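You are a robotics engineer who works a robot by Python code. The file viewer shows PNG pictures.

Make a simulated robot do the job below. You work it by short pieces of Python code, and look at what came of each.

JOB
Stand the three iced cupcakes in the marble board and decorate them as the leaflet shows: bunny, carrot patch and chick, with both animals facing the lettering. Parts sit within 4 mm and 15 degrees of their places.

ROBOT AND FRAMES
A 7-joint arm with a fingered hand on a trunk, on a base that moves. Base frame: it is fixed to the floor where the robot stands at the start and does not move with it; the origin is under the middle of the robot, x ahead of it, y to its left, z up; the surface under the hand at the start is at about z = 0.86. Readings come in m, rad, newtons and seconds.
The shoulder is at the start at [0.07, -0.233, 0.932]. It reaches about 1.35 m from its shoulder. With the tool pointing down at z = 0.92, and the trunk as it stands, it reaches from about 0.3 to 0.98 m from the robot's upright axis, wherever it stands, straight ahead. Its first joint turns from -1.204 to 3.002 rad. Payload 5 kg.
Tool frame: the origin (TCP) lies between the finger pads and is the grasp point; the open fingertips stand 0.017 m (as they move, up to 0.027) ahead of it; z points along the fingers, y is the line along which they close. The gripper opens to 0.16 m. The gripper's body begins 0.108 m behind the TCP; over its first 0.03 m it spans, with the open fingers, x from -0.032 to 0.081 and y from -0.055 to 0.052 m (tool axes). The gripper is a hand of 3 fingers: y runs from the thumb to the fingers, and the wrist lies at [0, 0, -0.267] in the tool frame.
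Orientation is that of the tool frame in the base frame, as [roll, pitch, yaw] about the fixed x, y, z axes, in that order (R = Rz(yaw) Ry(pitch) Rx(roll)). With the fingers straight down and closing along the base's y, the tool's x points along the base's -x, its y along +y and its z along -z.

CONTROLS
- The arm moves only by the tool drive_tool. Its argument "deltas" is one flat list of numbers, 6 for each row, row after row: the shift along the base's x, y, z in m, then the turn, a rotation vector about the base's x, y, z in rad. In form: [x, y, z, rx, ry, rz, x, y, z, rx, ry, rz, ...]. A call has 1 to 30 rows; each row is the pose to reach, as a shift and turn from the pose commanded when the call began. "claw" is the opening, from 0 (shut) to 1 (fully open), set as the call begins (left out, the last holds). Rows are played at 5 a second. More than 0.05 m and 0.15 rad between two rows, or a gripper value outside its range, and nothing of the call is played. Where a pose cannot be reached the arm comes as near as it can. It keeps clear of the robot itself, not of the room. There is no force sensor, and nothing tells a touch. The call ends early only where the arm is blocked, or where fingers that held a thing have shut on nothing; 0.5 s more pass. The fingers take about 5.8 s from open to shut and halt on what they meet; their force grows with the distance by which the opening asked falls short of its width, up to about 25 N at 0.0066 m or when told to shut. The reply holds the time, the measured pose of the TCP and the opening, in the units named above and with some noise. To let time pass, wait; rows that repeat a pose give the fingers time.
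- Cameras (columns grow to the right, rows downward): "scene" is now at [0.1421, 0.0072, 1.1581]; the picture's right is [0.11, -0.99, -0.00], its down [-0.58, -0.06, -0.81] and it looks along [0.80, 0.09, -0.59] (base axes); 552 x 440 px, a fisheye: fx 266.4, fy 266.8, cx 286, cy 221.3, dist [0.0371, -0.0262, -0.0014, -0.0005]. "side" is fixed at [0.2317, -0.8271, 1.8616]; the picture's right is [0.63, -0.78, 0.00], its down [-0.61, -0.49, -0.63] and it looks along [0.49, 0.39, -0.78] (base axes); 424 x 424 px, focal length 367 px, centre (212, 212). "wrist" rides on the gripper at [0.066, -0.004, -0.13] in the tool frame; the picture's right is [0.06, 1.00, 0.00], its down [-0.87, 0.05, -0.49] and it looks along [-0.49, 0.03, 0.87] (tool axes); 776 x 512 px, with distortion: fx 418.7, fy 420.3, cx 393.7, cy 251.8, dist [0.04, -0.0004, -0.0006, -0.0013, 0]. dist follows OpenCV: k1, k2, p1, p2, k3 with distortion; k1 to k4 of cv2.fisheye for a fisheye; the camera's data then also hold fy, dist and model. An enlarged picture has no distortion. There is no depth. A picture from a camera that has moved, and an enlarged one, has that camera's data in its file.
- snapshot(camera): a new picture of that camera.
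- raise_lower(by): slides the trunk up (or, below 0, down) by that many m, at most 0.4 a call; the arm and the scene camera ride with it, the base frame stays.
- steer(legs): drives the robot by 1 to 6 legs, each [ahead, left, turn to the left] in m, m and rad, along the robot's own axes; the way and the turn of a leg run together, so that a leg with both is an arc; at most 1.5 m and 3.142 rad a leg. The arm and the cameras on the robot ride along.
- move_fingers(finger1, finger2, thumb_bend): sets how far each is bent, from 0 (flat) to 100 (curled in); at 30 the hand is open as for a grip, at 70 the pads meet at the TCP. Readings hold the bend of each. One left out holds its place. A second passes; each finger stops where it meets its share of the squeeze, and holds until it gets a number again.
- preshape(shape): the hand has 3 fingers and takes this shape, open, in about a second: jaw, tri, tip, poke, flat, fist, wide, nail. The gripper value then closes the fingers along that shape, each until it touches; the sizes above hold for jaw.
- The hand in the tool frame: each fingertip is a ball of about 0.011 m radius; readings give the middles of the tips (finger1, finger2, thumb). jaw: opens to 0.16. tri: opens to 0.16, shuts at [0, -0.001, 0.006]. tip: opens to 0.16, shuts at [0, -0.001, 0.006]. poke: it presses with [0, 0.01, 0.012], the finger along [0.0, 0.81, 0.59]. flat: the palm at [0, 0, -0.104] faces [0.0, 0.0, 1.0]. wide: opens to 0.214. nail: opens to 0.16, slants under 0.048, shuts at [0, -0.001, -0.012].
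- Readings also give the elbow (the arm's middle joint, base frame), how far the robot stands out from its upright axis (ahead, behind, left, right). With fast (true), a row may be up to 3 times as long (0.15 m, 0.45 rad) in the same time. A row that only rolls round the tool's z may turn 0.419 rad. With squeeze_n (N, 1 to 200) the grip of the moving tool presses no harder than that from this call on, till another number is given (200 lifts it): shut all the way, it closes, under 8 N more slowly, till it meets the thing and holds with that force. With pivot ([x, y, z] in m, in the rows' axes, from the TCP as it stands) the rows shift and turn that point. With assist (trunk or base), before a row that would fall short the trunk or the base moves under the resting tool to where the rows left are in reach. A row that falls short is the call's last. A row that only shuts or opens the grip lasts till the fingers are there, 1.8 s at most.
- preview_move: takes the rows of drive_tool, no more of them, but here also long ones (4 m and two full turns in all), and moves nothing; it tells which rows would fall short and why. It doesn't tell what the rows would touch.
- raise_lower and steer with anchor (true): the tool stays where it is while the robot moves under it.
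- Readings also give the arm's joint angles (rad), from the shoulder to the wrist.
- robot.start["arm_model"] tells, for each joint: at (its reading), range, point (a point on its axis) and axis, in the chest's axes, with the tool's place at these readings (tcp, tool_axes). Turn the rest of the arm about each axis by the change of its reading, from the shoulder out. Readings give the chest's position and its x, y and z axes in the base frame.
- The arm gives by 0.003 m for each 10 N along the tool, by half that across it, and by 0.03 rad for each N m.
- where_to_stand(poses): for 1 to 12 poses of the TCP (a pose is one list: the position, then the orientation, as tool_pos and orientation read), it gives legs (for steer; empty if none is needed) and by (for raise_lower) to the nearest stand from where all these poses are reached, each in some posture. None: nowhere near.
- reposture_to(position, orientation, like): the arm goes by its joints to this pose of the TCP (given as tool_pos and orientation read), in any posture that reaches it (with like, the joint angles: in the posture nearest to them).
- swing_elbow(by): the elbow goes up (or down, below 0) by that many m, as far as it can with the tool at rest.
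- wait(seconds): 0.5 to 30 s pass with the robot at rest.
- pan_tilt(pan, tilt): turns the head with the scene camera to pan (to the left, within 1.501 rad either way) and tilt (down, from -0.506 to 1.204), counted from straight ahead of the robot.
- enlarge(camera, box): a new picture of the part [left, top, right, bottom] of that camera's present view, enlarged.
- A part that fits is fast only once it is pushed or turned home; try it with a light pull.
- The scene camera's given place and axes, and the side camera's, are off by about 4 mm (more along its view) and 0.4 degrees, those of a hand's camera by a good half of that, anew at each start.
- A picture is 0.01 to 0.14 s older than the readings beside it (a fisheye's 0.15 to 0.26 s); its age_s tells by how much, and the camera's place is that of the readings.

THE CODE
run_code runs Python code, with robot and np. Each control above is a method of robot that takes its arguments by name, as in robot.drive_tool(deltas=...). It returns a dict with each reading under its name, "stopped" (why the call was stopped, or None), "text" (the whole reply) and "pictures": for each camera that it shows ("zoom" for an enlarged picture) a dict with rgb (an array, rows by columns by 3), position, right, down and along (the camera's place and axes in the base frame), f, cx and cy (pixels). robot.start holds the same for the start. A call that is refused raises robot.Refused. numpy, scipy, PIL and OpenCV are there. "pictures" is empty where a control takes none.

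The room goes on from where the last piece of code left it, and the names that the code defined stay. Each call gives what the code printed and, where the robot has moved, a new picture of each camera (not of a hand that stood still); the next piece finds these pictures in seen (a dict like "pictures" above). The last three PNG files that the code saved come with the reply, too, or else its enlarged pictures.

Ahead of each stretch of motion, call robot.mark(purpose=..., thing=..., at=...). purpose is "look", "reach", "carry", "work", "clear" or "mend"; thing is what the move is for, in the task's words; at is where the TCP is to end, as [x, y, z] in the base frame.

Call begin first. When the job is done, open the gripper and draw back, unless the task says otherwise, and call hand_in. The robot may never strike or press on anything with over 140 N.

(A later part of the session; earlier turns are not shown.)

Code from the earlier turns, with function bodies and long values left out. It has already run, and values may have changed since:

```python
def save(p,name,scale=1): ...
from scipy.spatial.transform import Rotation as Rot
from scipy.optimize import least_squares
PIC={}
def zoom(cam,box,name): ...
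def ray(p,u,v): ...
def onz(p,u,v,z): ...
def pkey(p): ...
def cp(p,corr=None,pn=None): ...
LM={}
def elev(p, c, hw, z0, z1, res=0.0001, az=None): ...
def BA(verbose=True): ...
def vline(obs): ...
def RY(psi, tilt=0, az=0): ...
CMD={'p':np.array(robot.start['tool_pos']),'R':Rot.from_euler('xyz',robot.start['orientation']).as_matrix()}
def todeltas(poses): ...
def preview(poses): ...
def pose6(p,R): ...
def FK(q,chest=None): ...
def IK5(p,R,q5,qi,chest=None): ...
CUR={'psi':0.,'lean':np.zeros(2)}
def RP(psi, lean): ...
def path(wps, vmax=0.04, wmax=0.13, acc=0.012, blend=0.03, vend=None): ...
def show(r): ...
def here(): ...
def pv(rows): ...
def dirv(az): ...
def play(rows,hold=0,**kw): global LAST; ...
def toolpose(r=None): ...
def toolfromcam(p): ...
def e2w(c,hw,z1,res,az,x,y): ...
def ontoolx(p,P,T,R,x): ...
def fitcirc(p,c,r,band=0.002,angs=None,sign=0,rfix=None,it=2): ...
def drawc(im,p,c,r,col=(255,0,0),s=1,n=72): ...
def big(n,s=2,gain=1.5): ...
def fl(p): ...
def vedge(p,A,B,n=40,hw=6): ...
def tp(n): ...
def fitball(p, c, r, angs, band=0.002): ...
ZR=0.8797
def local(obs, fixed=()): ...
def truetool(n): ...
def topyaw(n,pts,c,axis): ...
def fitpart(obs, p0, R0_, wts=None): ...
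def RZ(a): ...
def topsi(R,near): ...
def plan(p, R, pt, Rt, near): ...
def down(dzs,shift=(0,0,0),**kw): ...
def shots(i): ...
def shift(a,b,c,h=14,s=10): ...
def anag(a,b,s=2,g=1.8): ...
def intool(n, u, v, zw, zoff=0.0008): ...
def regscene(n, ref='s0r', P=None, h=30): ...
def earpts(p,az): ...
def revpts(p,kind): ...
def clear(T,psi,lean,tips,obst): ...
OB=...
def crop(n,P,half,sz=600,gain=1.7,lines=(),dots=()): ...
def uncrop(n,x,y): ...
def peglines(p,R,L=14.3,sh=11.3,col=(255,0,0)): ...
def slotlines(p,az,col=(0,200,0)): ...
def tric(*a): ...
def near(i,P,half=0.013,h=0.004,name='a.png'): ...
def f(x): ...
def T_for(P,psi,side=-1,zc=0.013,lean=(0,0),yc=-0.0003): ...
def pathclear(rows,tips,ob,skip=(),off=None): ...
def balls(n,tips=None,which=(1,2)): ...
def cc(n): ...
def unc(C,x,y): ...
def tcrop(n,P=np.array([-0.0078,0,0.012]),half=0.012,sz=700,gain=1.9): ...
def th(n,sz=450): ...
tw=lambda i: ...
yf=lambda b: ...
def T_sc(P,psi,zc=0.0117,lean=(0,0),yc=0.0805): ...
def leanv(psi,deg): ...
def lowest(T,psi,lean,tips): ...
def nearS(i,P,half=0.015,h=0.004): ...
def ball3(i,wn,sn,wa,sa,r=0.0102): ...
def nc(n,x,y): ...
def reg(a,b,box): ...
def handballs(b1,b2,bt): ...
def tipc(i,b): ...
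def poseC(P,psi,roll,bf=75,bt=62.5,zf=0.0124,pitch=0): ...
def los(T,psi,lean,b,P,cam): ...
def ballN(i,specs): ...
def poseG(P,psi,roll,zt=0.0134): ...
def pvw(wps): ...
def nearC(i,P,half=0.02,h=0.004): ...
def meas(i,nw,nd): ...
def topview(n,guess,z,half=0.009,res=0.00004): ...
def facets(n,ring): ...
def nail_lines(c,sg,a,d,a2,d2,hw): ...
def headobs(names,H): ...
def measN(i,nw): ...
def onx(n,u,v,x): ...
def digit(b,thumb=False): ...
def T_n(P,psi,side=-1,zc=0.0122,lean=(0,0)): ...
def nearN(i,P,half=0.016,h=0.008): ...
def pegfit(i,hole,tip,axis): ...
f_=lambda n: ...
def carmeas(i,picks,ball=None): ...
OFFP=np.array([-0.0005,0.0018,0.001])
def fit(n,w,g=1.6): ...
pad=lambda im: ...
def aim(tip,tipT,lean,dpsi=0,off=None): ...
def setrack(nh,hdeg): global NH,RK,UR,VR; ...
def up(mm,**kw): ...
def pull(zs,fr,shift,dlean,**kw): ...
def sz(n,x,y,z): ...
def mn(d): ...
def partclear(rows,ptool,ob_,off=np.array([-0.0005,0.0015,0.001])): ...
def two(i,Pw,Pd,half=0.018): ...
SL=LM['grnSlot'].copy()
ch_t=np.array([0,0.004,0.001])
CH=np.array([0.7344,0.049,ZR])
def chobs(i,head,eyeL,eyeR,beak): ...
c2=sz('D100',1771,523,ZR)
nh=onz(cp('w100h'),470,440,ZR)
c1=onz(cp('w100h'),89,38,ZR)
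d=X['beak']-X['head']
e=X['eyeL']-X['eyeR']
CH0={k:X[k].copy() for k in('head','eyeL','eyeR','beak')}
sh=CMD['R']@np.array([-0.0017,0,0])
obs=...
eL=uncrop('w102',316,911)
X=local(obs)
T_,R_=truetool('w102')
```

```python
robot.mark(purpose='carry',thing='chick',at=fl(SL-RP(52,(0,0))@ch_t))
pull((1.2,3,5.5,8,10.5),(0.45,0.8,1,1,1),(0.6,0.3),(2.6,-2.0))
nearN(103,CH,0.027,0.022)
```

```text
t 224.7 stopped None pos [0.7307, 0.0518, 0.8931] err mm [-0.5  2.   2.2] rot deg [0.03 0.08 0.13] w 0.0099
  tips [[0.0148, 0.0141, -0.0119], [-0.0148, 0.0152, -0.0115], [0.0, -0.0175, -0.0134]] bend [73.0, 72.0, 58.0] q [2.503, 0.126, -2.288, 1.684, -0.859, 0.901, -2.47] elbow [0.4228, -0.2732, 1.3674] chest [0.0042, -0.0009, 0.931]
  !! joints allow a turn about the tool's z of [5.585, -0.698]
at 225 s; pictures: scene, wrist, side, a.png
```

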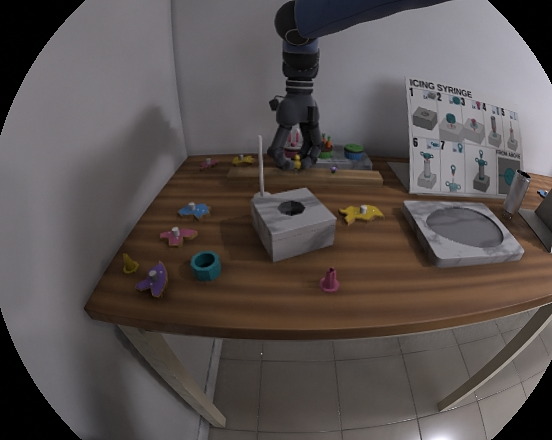

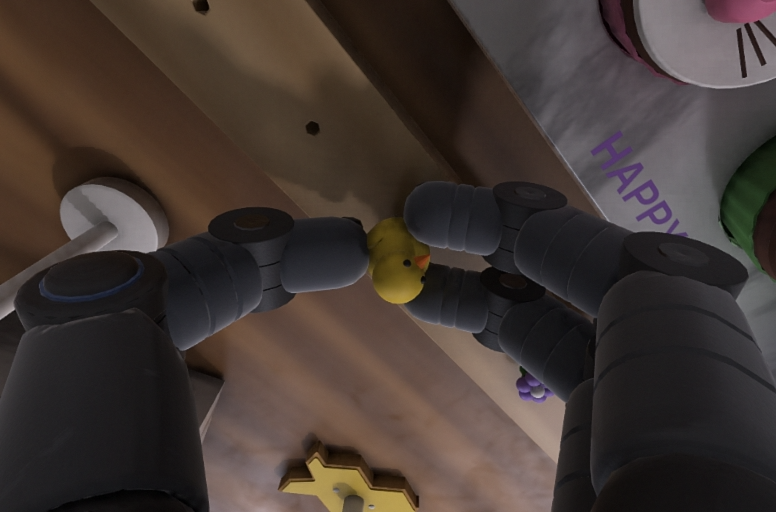

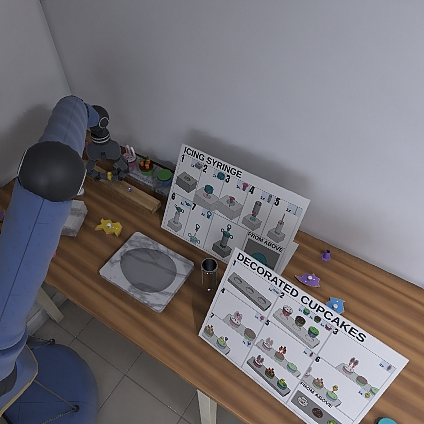

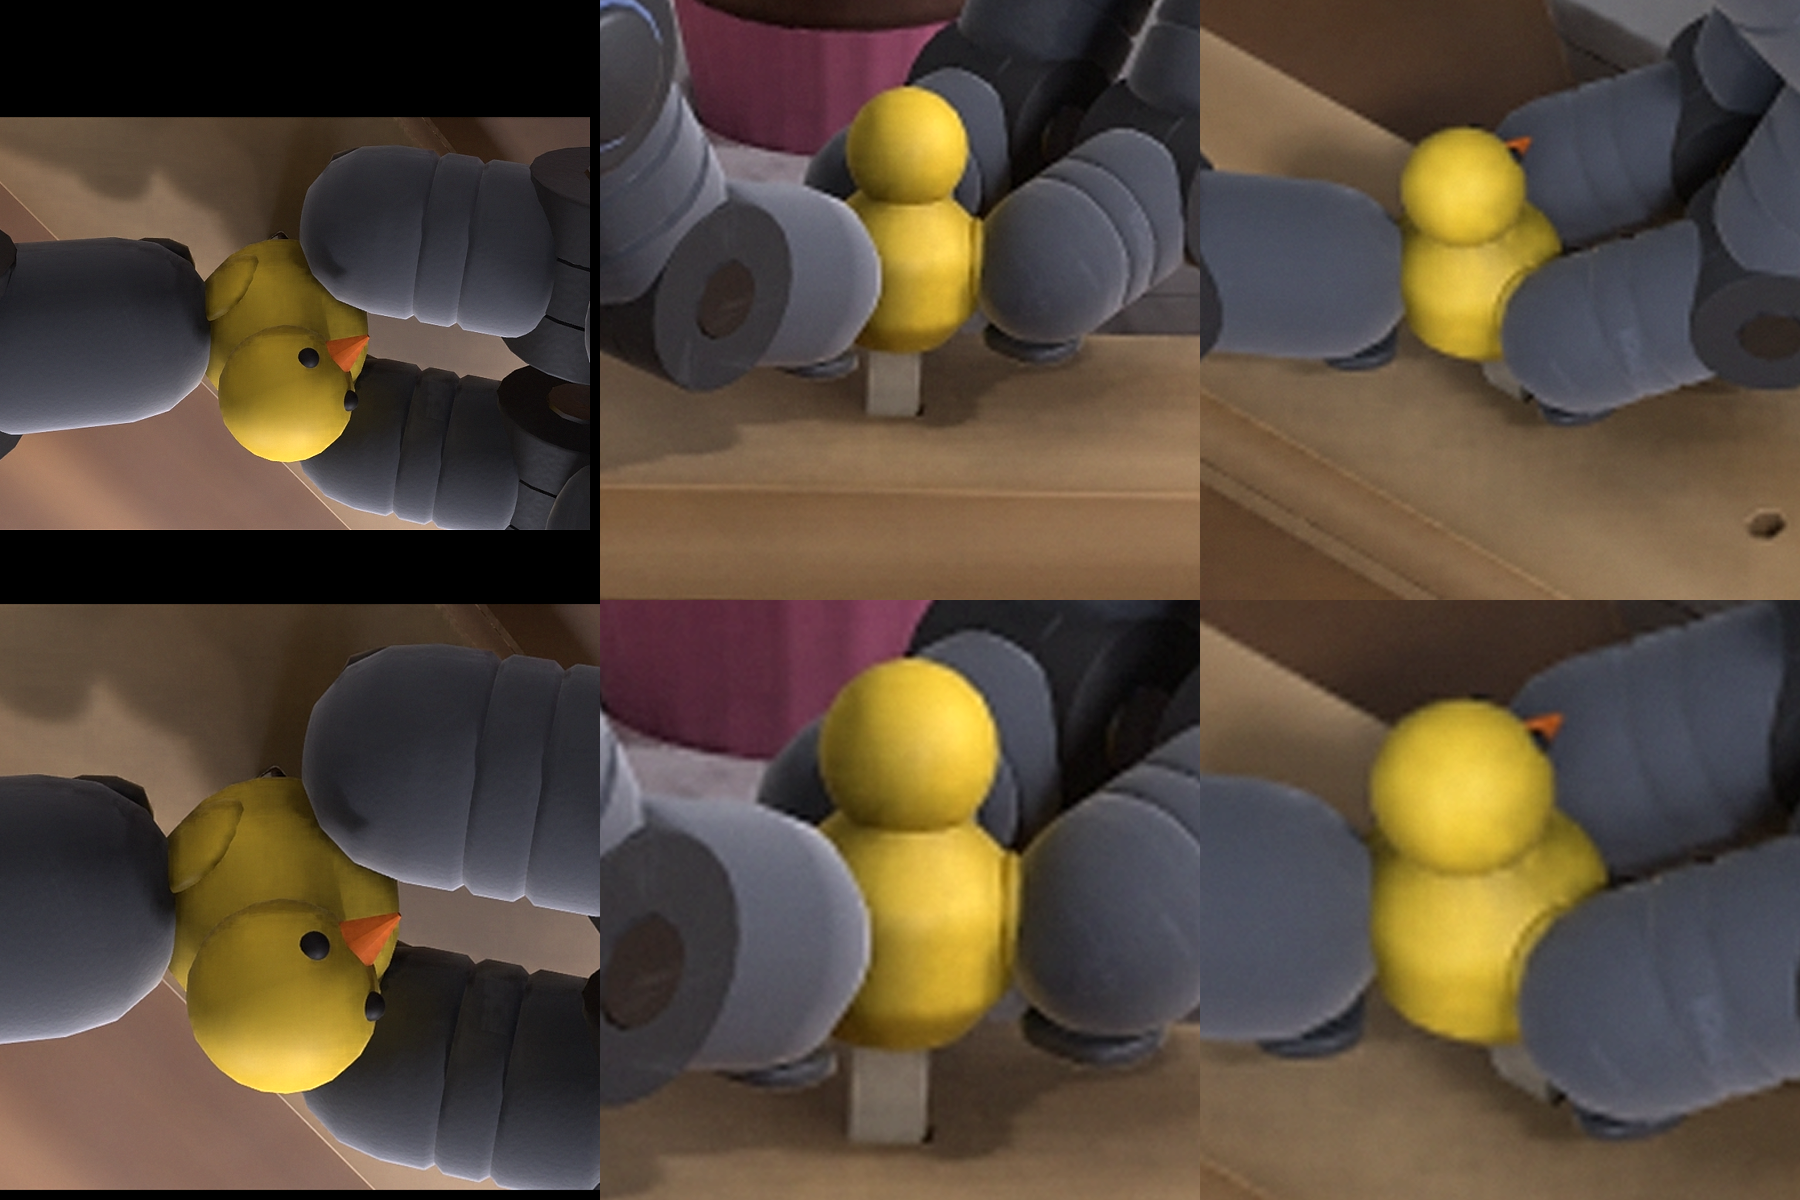

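```python
OB.pop('chick',None)
obs=chobs(103,{'w':(282,997),'s':(908,744),'d':(1462,788)},{},{'w':(374,1006),'d':(1537,740)},{'w':(401,914),'d':(1562,717)})
X=local(obs); T_,R_=truetool('w103'); off=T_-CMD['p']; print('off',off)
PIC['D103']=PIC['d103']; crop('D103',CH+[0,0,0.015],0.04); dr=sz('D103',1766,524,ZR)-c2; print('rack moved',dr)
for k,v in X.items(): print(k,np.round((v-CH0[k]-dr)*1e3,2),R_.T@(v-T_))
d=X['beak']-X['head']; print('facing',np.degrees(np.arctan2(d[1],d[0])),'(3.3 in the rack)')
dh=X['head']-CH0['head']-dr; lean=np.degrees(dh[:2]/(0.0257+dh[2])); print('lean',lean)
sl=np.array([0.7334,0.0487,ZR])+dr; axw=np.r_[np.radians(lean),1]; base_t=R_.T@(sl+axw*dh[2]-T_); ax_t=R_.T@axw; print('base in tool',base_t,ax_t)
D=RZ(-178.1)@Rot.from_rotvec(np.radians([lean[1],-lean[0],0])).as_matrix(); psi,ln=topsi(D@CMD['R'],52); print(psi,ln)
Tf=SL-RP(psi,ln)@base_t; H3=(0.0141,0.0152,0.0175)
print(clear(Tf,psi,ln,H3,OB),clear(Tf,psi,ln,(0.023,0.023,0.024),OB))
hov=Tf+[0,0,0.019]-OFFP; p0=CMD['p'].copy()
rows=path([(p0+[0,0,0.028],230,CUR['lean']),(np.array([0.795,-0.088,0.944]),psi+3,ln),(hov,psi,ln)],vmax=0.03,wmax=0.145,acc=0.005,blend=(0.016,0.04))
print(pathclear(rows,H3,OB,off=OFFP)); print(partclear(rows,base_t+[0,0,0.014],OB)); pv(rows)
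```

```text
res mm [0.01 0.   0.05 0.01 0.03 0.01 0.03]
off [-0.0008  0.0016  0.0007]
rack moved [-0.0005  0.0004  0.    ]
beak [-0.13 -0.62 10.87] [ 0.0081  0.0118 -0.0249]
eyeR [-0.25 -0.65 10.79] [ 0.0016  0.01   -0.0285]
head [-0.12 -0.49 11.25] [-0.0001  0.0028 -0.0252]
facing 2.717565650968792 (3.3 in the rack)
lean [-0.1861 -0.755 ]
base in tool [-0.0004  0.0034  0.0005] [-0.0149 -0.0514 -0.9987]
51.87961737003476 [-2.8255  1.1526]
{'wall': (13.9, 'thPIP'), 'brown': (10.8, 'f2DIP'), 'green': (0.9, 'f1nail'), 'carR': (8.1, 'f2DIP')} {'wall': (11.8, 'thPIP'), 'brown': (9.4, 'f2DIP'), 'green': (0.6, 'f1distal'), 'carR': (6.7, 'f2DIP')}
{'rack': (11.3, 'f2nail', 0), 'board': (23.0, 'f1DIP', 0), 'carL': (18.7, 'thDIP', 16), 'carR': (9.5, 'f2DIP', 29), 'green': (17.1, 'f1nail', 29), 'wall': (13.9, 'thPIP', 29)}
{'rack': (1.9, 0), 'green': (5.2, 29)}
30 rows: every row is in reach
at 225 s; pictures: scene, wrist, side
```

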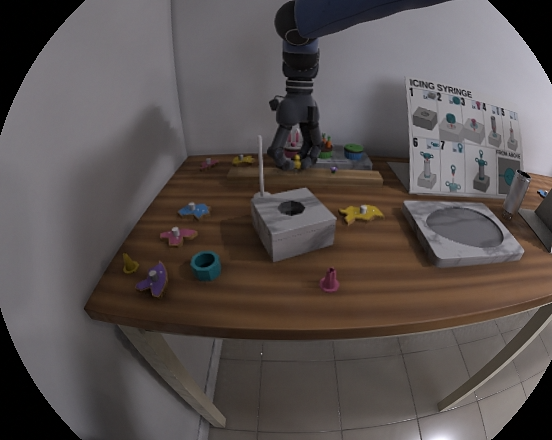

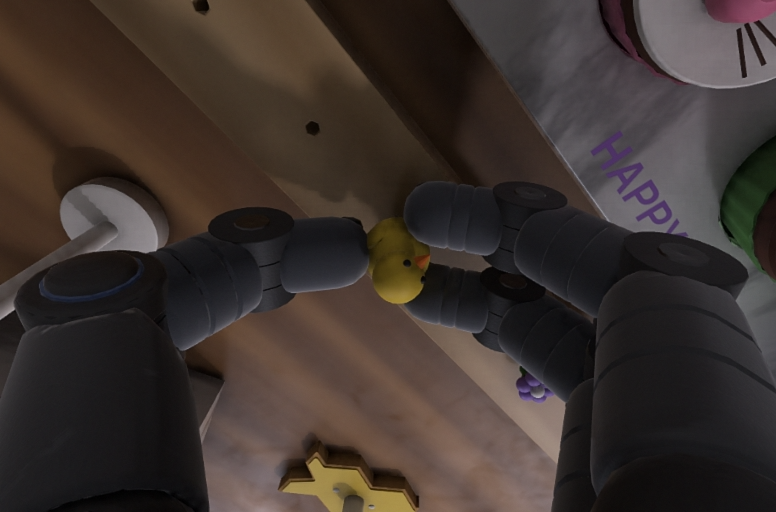

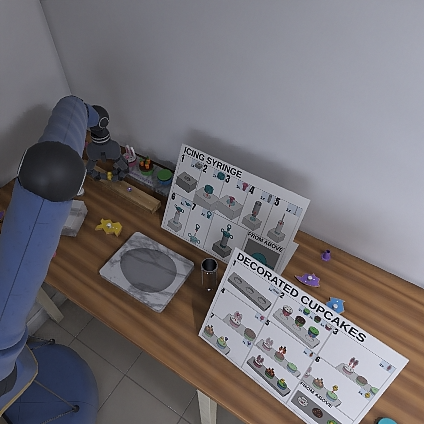

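```python
robot.mark(purpose='carry',thing='chick',at=fl(Tf))
play(rows)
nearN(104,SL,0.014,0.008)
for c_ in 'wsd': PIC[c_.upper()+'104']=PIC[c_+'104']
save(np.hstack([crop(c_+'104',SL+[-0.002,0,0.042],0.02) for c_ in 'WSD']),'b.png')
```

```text
t 231.0 stopped None pos [0.8651, -0.0982, 0.9307] err mm [0.3 1.1 2.1] rot deg [ 0.02 -0.19  0.16] w 0.0089
  tips [[0.0151, 0.014, -0.0111], [-0.0154, 0.0135, -0.013], [0.0, -0.0175, -0.0134]] bend [73.0, 73.0, 58.0] q [2.374, 0.237, -2.258, 1.396, -1.276, 0.778, 0.103] elbow [0.4686, -0.3378, 1.3148] chest [0.004, -0.0022, 0.933]
  !! joints allow a turn about the tool's z of [2.967, -3.316]
at 231 s; pictures: scene, wrist, side, a.png, b.png
```

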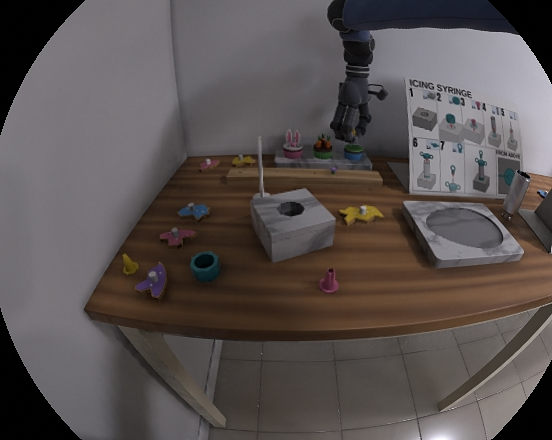

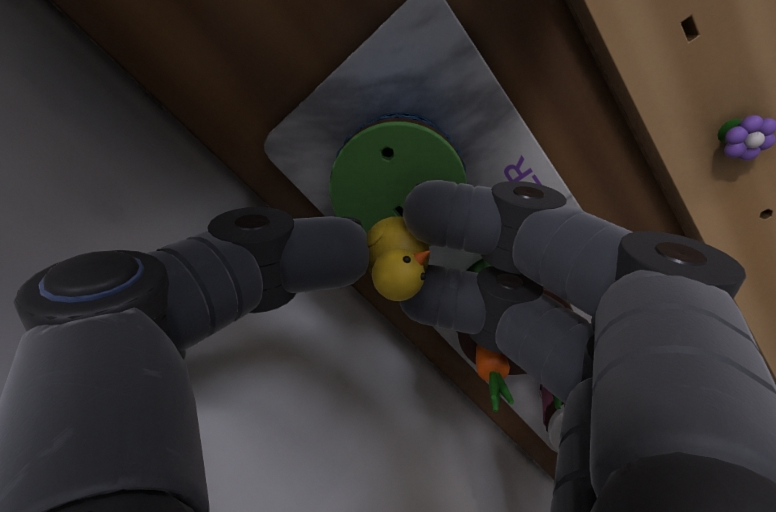

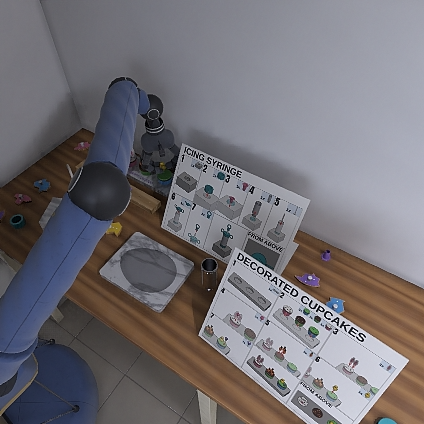

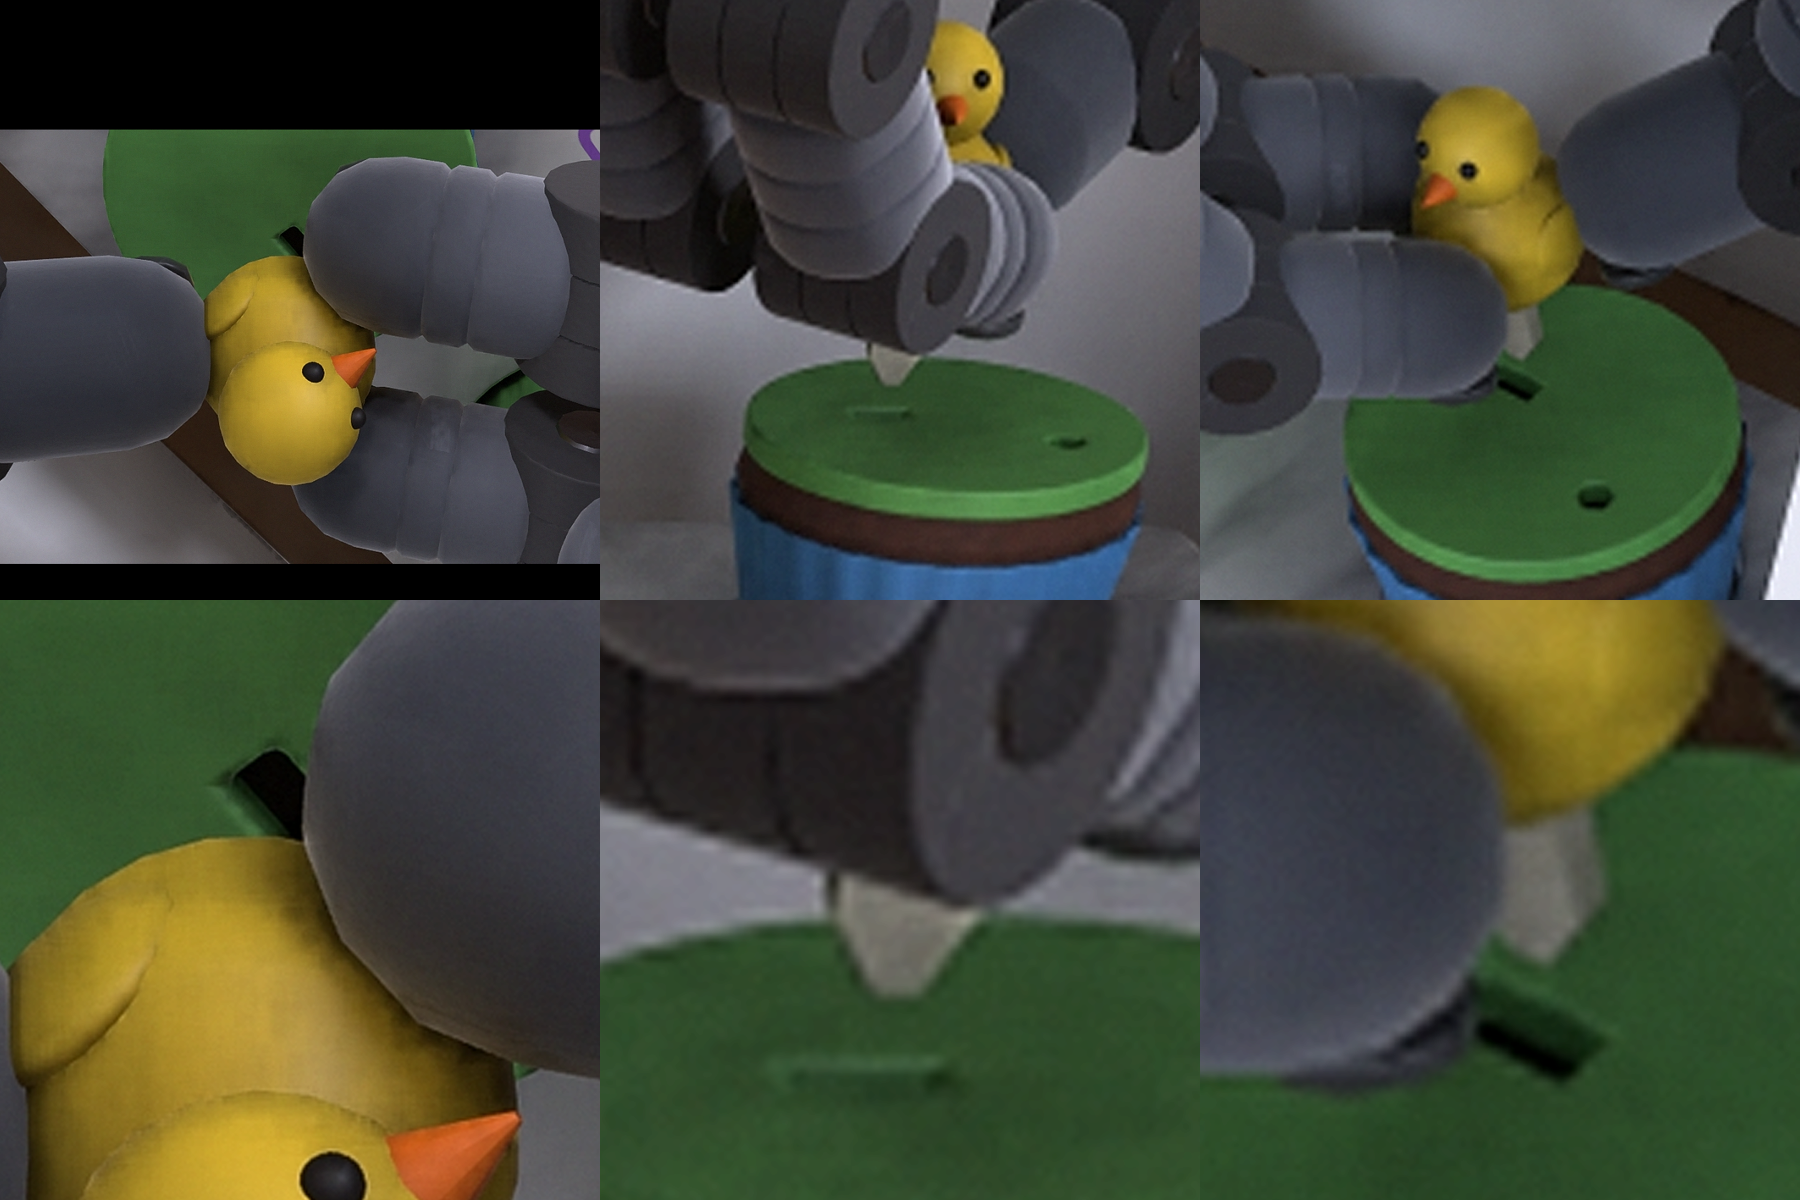

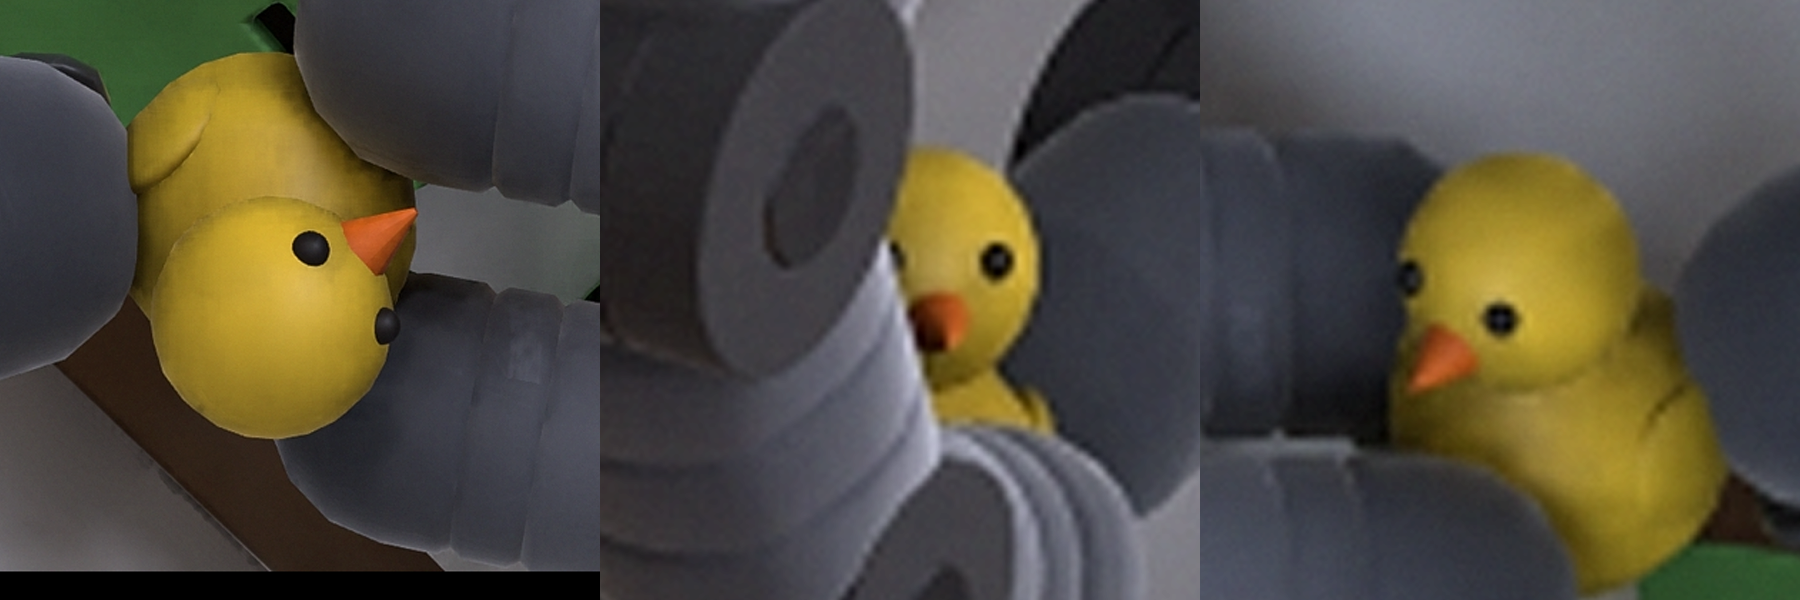

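```python
obs=[('tipR',)+uncrop('s104',929,994),('tipR',)+uncrop('d104',1546,965),('grnSlot',)+uncrop('s104',864,1073)]
tipL=uncrop('s104',873,995)
for nm,dd in (('cF',{'w':(292,727),'d':(1565,1085)}),('cB',{'w':(206,787),'d':(1610,1040)})): obs+=[(nm,)+uncrop(c_+'104',*xy) for c_,xy in dd.items()]
obs+=chobs(104,{'W':(271,317),'D':(1521,272)},{'W':(311,248),'S':(996,260),'D':(1500,319)},{'W':(387,326),'D':(1409,277)},{'W':(417,210),'D':(1410,392)})
for c_,xy in(('s',(1065,440)),('d',(1595,494))):
    PIC['t']=PIC[c_+'104']; crop('t',SL+[0,0,0.015],0.04); obs.append(('grnS1',c_+'104')+uncrop('t',*xy)[1:])
X=local(obs,fixed=('grnSlot','grnS1')); T_,R_=truetool('w104'); off=T_-CMD['p']; print('off',off)
Us,Vs=dirv(6.2),dirv(96.2); S0=LM['grnSlot']
tw=np.linalg.norm(np.subtract(tipL[1:],uncrop('s104',929,994)[1:]))*np.linalg.norm(S0-cp('s104')['position'])/cp('s104')['f']; print('tip width',tw)
X['tip']=X['tipR']+Vs*tw/2
for k,v in X.items(): print(k,np.round(np.array([(v-S0)@Us,(v-S0)@Vs,(v-S0)[2]])*1e3,2),R_.T@(v-T_))
d=X['beak']-X['head']; e=X['eyeL']-X['eyeR']; print('facing',np.degrees(np.arctan2(d[1],d[0]))%360,(np.degrees(np.arctan2(e[1],e[0]))-90)%360)
print({k:np.round(RZ(-4.3)@(v-np.array([0.7334,0.0487,ZR]))*1e3,2) for k,v in CH0.items()})
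```

```text
res mm [0.37 0.37 0.24 0.12 0.53 0.13 0.56 0.01 0.03 0.01 0.21 0.21 0.01 0.04 0.   0.01 0.35 0.2 ]
off [0.     0.0013 0.0012]
tip width 0.0028211951507071268
beak [-12.89  -0.74  42.94] [ 0.0087  0.0116 -0.0239]
cB [ 2.27 -4.29 -0.71] [0.0014 0.0005 0.0206]
cF [-3.46 -4.88  1.32] [0.0058 0.0041 0.0183]
eyeL [-7.29 -4.5  46.69] [ 0.0075  0.0047 -0.0272]
eyeR [-7.68  2.66 47.45] [ 0.0026  0.01   -0.0282]
head [-0.92 -1.01 44.32] [ 0.0006  0.0027 -0.0247]
tipR [ 0.29 -2.1   4.12] [0.0011 0.0032 0.0156]
tip [ 0.29 -0.69  4.12] [0.0001 0.0042 0.0155]
facing 184.94741960915815 189.31600372247107
{'head': array([ 1.01, -0.09, 25.72]), 'eyeL': array([ 7.49,  3.68, 29.04]), 'eyeR': array([ 7.63, -3.82, 29.04]), 'beak': array([13.12, -0.3 , 25.21])}
at 231 s; pictures: none, as the robot has not moved
```

```python
CHM=dict(head=(1.0,0,25.7),eyeL=(7.55,3.75,29.05),eyeR=(7.55,-3.75,29.05),beak=(13.1,0,25.2),tipR=(0,1.4,-14.3),tipL=(0,-1.4,-14.3))
def rigid(obs,M,P0,yaw0):
    ob_=[o for o in obs if o[0] in M]
    def pose(x): return P0+x[:3]*1e-3,Rot.from_rotvec(np.radians([-x[4],x[3],0])).as_matrix()@RZ(yaw0+x[5])
    def err(x):
        P,R=pose(x); out=[]
        for l,n,u,v in ob_:
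            m=np.array(M[l],float); m[2]-=x[6]*l.startswith('tip')
            o,d=ray(cp(n),u,v); w=P+R@m*1e-3-o; out.append((w-d*(w@d))*1e3)
        return np.array(out)
    sg=np.array([0.1 if PIC[o[1]]['cam']=='wrist' else 0.2 for o in ob_])
    s=least_squares(lambda x:np.r_[(err(x)/sg[:,None]).ravel(),x[6]/0.5],np.zeros(7)); print('res',[(o[0],o[1][0],round(float(r),2)) for o,r in zip(ob_,np.linalg.norm(err(s.x),axis=1))])
    return pose(s.x)+(s.x,)
P,R,x=rigid(obs+[('tipL',)+tipL],CHM,S0+[0,0,0.019],186.2); tip=P+R@[0,0,-(14.3+x[6])*1e-3]
print('lean',x[3:5],'yaw err',x[5],'extra len',x[6],'tip-slot',np.round((tip-S0)*1e3,2)); tip_t=R_.T@(tip-T_); print(tip_t)
tg=aim(tip,S0+[0,0,0.001],x[3:5]*0.8,-x[5]*0.7,off); print(tg,CMD['p'],CUR)
```

```text
res [('tipR', 's', 0.22), ('tipR', 'd', 0.54), ('head', 'W', 0.17), ('head', 'D', 0.34), ('eyeL', 'W', 0.08), ('eyeL', 'S', 0.41), ('eyeL', 'D', 0.06), ('eyeR', 'W', 0.08), ('eyeR', 'D', 0.1), ('beak', 'W', 0.04), ('beak', 'D', 0.08), ('tipL', 's', 0.38)]
lean [-0.335   0.0767] yaw err 0.39646932308744065 extra len -0.2851286539955061 tip-slot [ 0.51 -0.77  3.92]
[0.0001 0.004  0.0157]
(array([ 0.8644, -0.0985,  0.9256]), np.float64(51.60327265603165), array([-2.5522,  1.1036])) [ 0.8648 -0.0993  0.9286] {'psi': np.float64(51.87961737003476), 'lean': array([-2.8255,  1.1526])}
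at 231 s; pictures: none, as the robot has not moved
```

```python
play(path([(tg[0]+[0,0.0002,0],tg[1],tg[2])],vmax=0.01,acc=0.003))
nearN(105,SL,0.010,0.003)
```

```text
t 231.7 stopped None pos [0.865, -0.0968, 0.9263] err mm [0.6 1.5 0.7] rot deg [ 0.07 -0.32  0.09] w 0.0088
  tips [[0.0151, 0.014, -0.0111], [-0.0152, 0.0141, -0.0125], [0.0, -0.0175, -0.0134]] bend [73.0, 73.0, 58.0] q [2.37, 0.239, -2.253, 1.4, -1.276, 0.773, 0.117] elbow [0.473, -0.333, 1.3135] chest [0.0041, -0.0023, 0.933]
  !! joints allow a turn about the tool's z of [2.967, -3.316]
at 232 s; pictures: scene, wrist, side, a.png
```

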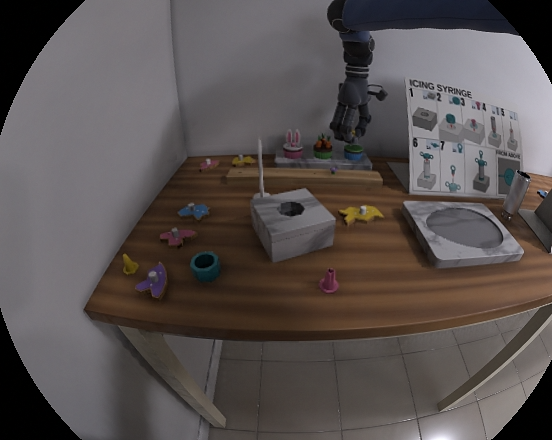

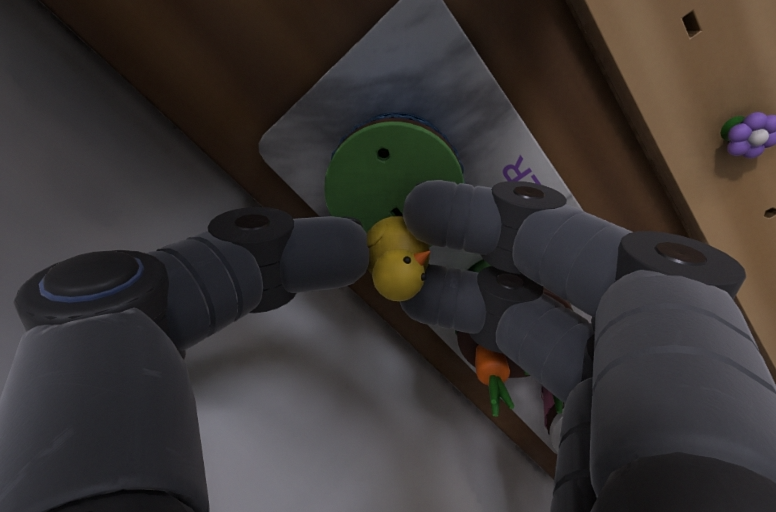

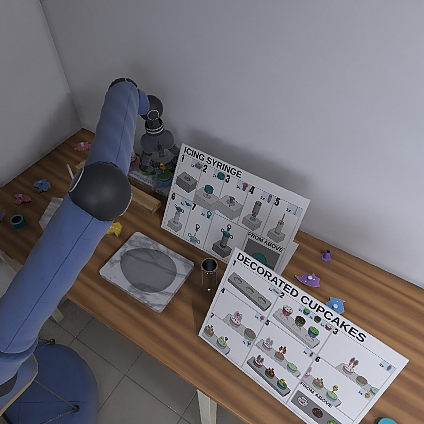

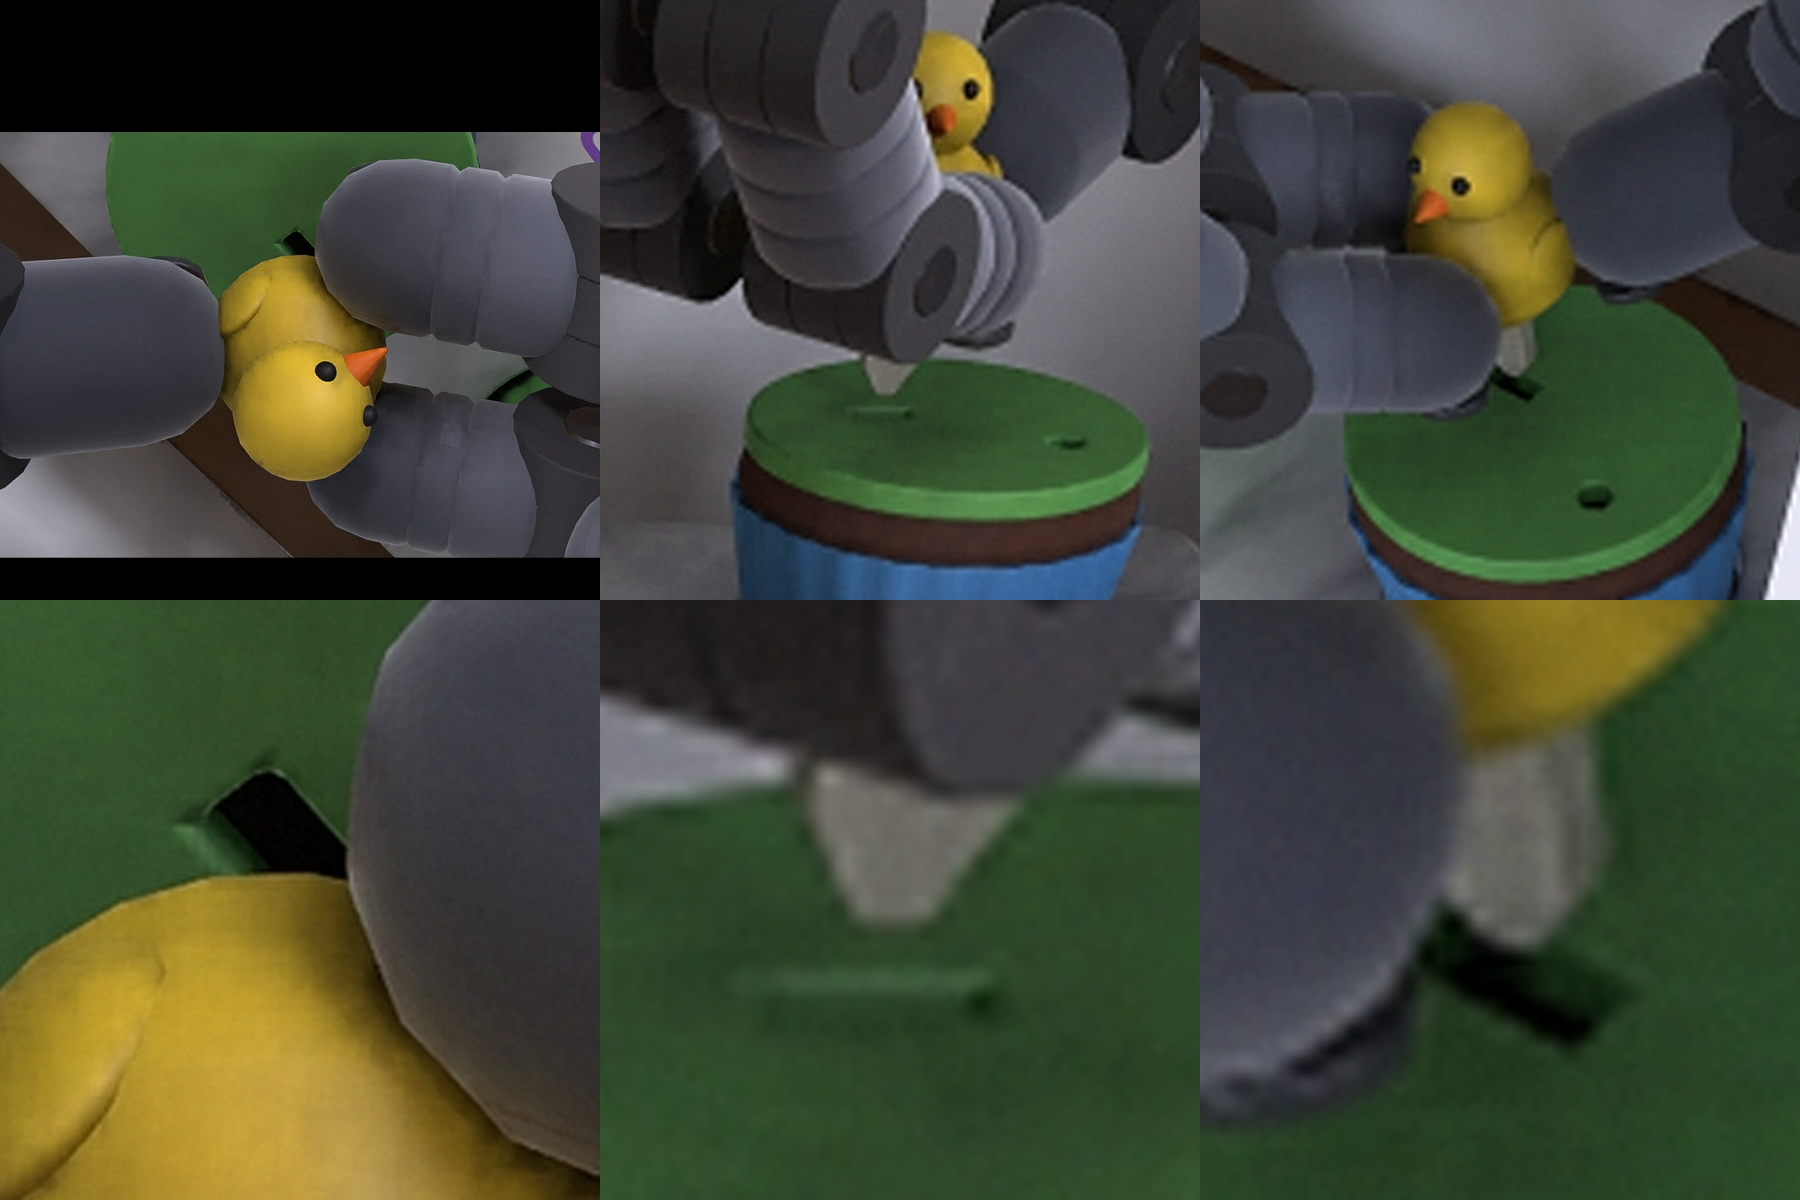

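```python
LM['cF']=sz('w104',292,727,0.9099); LM['cB']=sz('w104',206,787,0.9099)
print([(k,np.round(np.array([(LM[k]-S0)@Us,(LM[k]-S0)@Vs])*1e3,2)) for k in('cF','cB')],[PIC[n].get('age_s') for n in('w105','s105','d105')])
obs=[('cF',)+uncrop('w105',273,748),('cB',)+uncrop('w105',170,823)]
for c_ in 'wd': PIC[c_.upper()+'105']=PIC[c_+'105']; crop(c_.upper()+'105',SL+[0,0,0.015],0.04)
obs+=chobs(105,{'W':(303,411),'D':(1472,162)},{'W':(325.5,371),'D':(1460,186.5)},{'W':(370,416),'D':(1414,165)},{'W':(387,348),'D':(1415,222)})
X=local(obs,fixed=('cF','cB')); T_,R_=truetool('w105'); print('off',T_-CMD['p'],'tip-slot by hand',np.round((T_+R_@tip_t-S0)*1e3,2))
P,R,x=rigid(obs+[('tipR',)+uncrop('d105',1535,948)],CHM,S0+[0,0,0.015],186.2); tip=P+R@[0,0,-(14.3+x[6])*1e-3]
print('lean',x[3:5],'yaw err',x[5],'tip-slot',np.round((tip-S0)*1e3,2),'base',np.round((P-S0)*1e3,2))
```

```text
[('cF', array([-3.13, -4.37])), ('cB', array([ 2.12, -4.6 ]))] [0.055, 0.206, 0.03]
res mm [0.45 0.32 0.08 0.36 0.03 0.14 0.03 0.12 0.04 0.17]
off [-0.0003  0.0017  0.0008] tip-slot by hand [-0.26  0.56  0.61]
res [('head', 'W', 0.1), ('head', 'D', 0.39), ('eyeL', 'W', 0.03), ('eyeL', 'D', 0.16), ('eyeR', 'W', 0.06), ('eyeR', 'D', 0.15), ('beak', 'W', 0.07), ('beak', 'D', 0.14), ('tipR', 'd', 0.05)]
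lean [-1.3339 -0.2563] yaw err 0.26247042694015477 tip-slot [0.2  0.39 1.17] base [-0.14  0.32 15.68]
at 232 s; pictures: none, as the robot has not moved
```

```python
down((2,5,8.5,12,14.6,16.0),shift=(0,-0.0003,0))
nearN(106,SL,0.02,0.022)
```

```text
t 233.4 stopped None pos [0.8642, -0.0972, 0.9115] err mm [-0.2  1.4  1.9] rot deg [ 0.09 -0.49 -0.08] w 0.009
  tips [[0.014, 0.0123, -0.0118], [-0.0152, 0.0141, -0.0125], [0.0, -0.0175, -0.0134]] bend [73.0, 73.0, 58.0] q [2.353, 0.25, -2.244, 1.419, -1.264, 0.747, 0.136] elbow [0.4805, -0.343, 1.304] chest [0.004, -0.0023, 0.933]
  !! joints allow a turn about the tool's z of [2.967, -3.316]
at 233 s; pictures: scene, wrist, side, a.png
```

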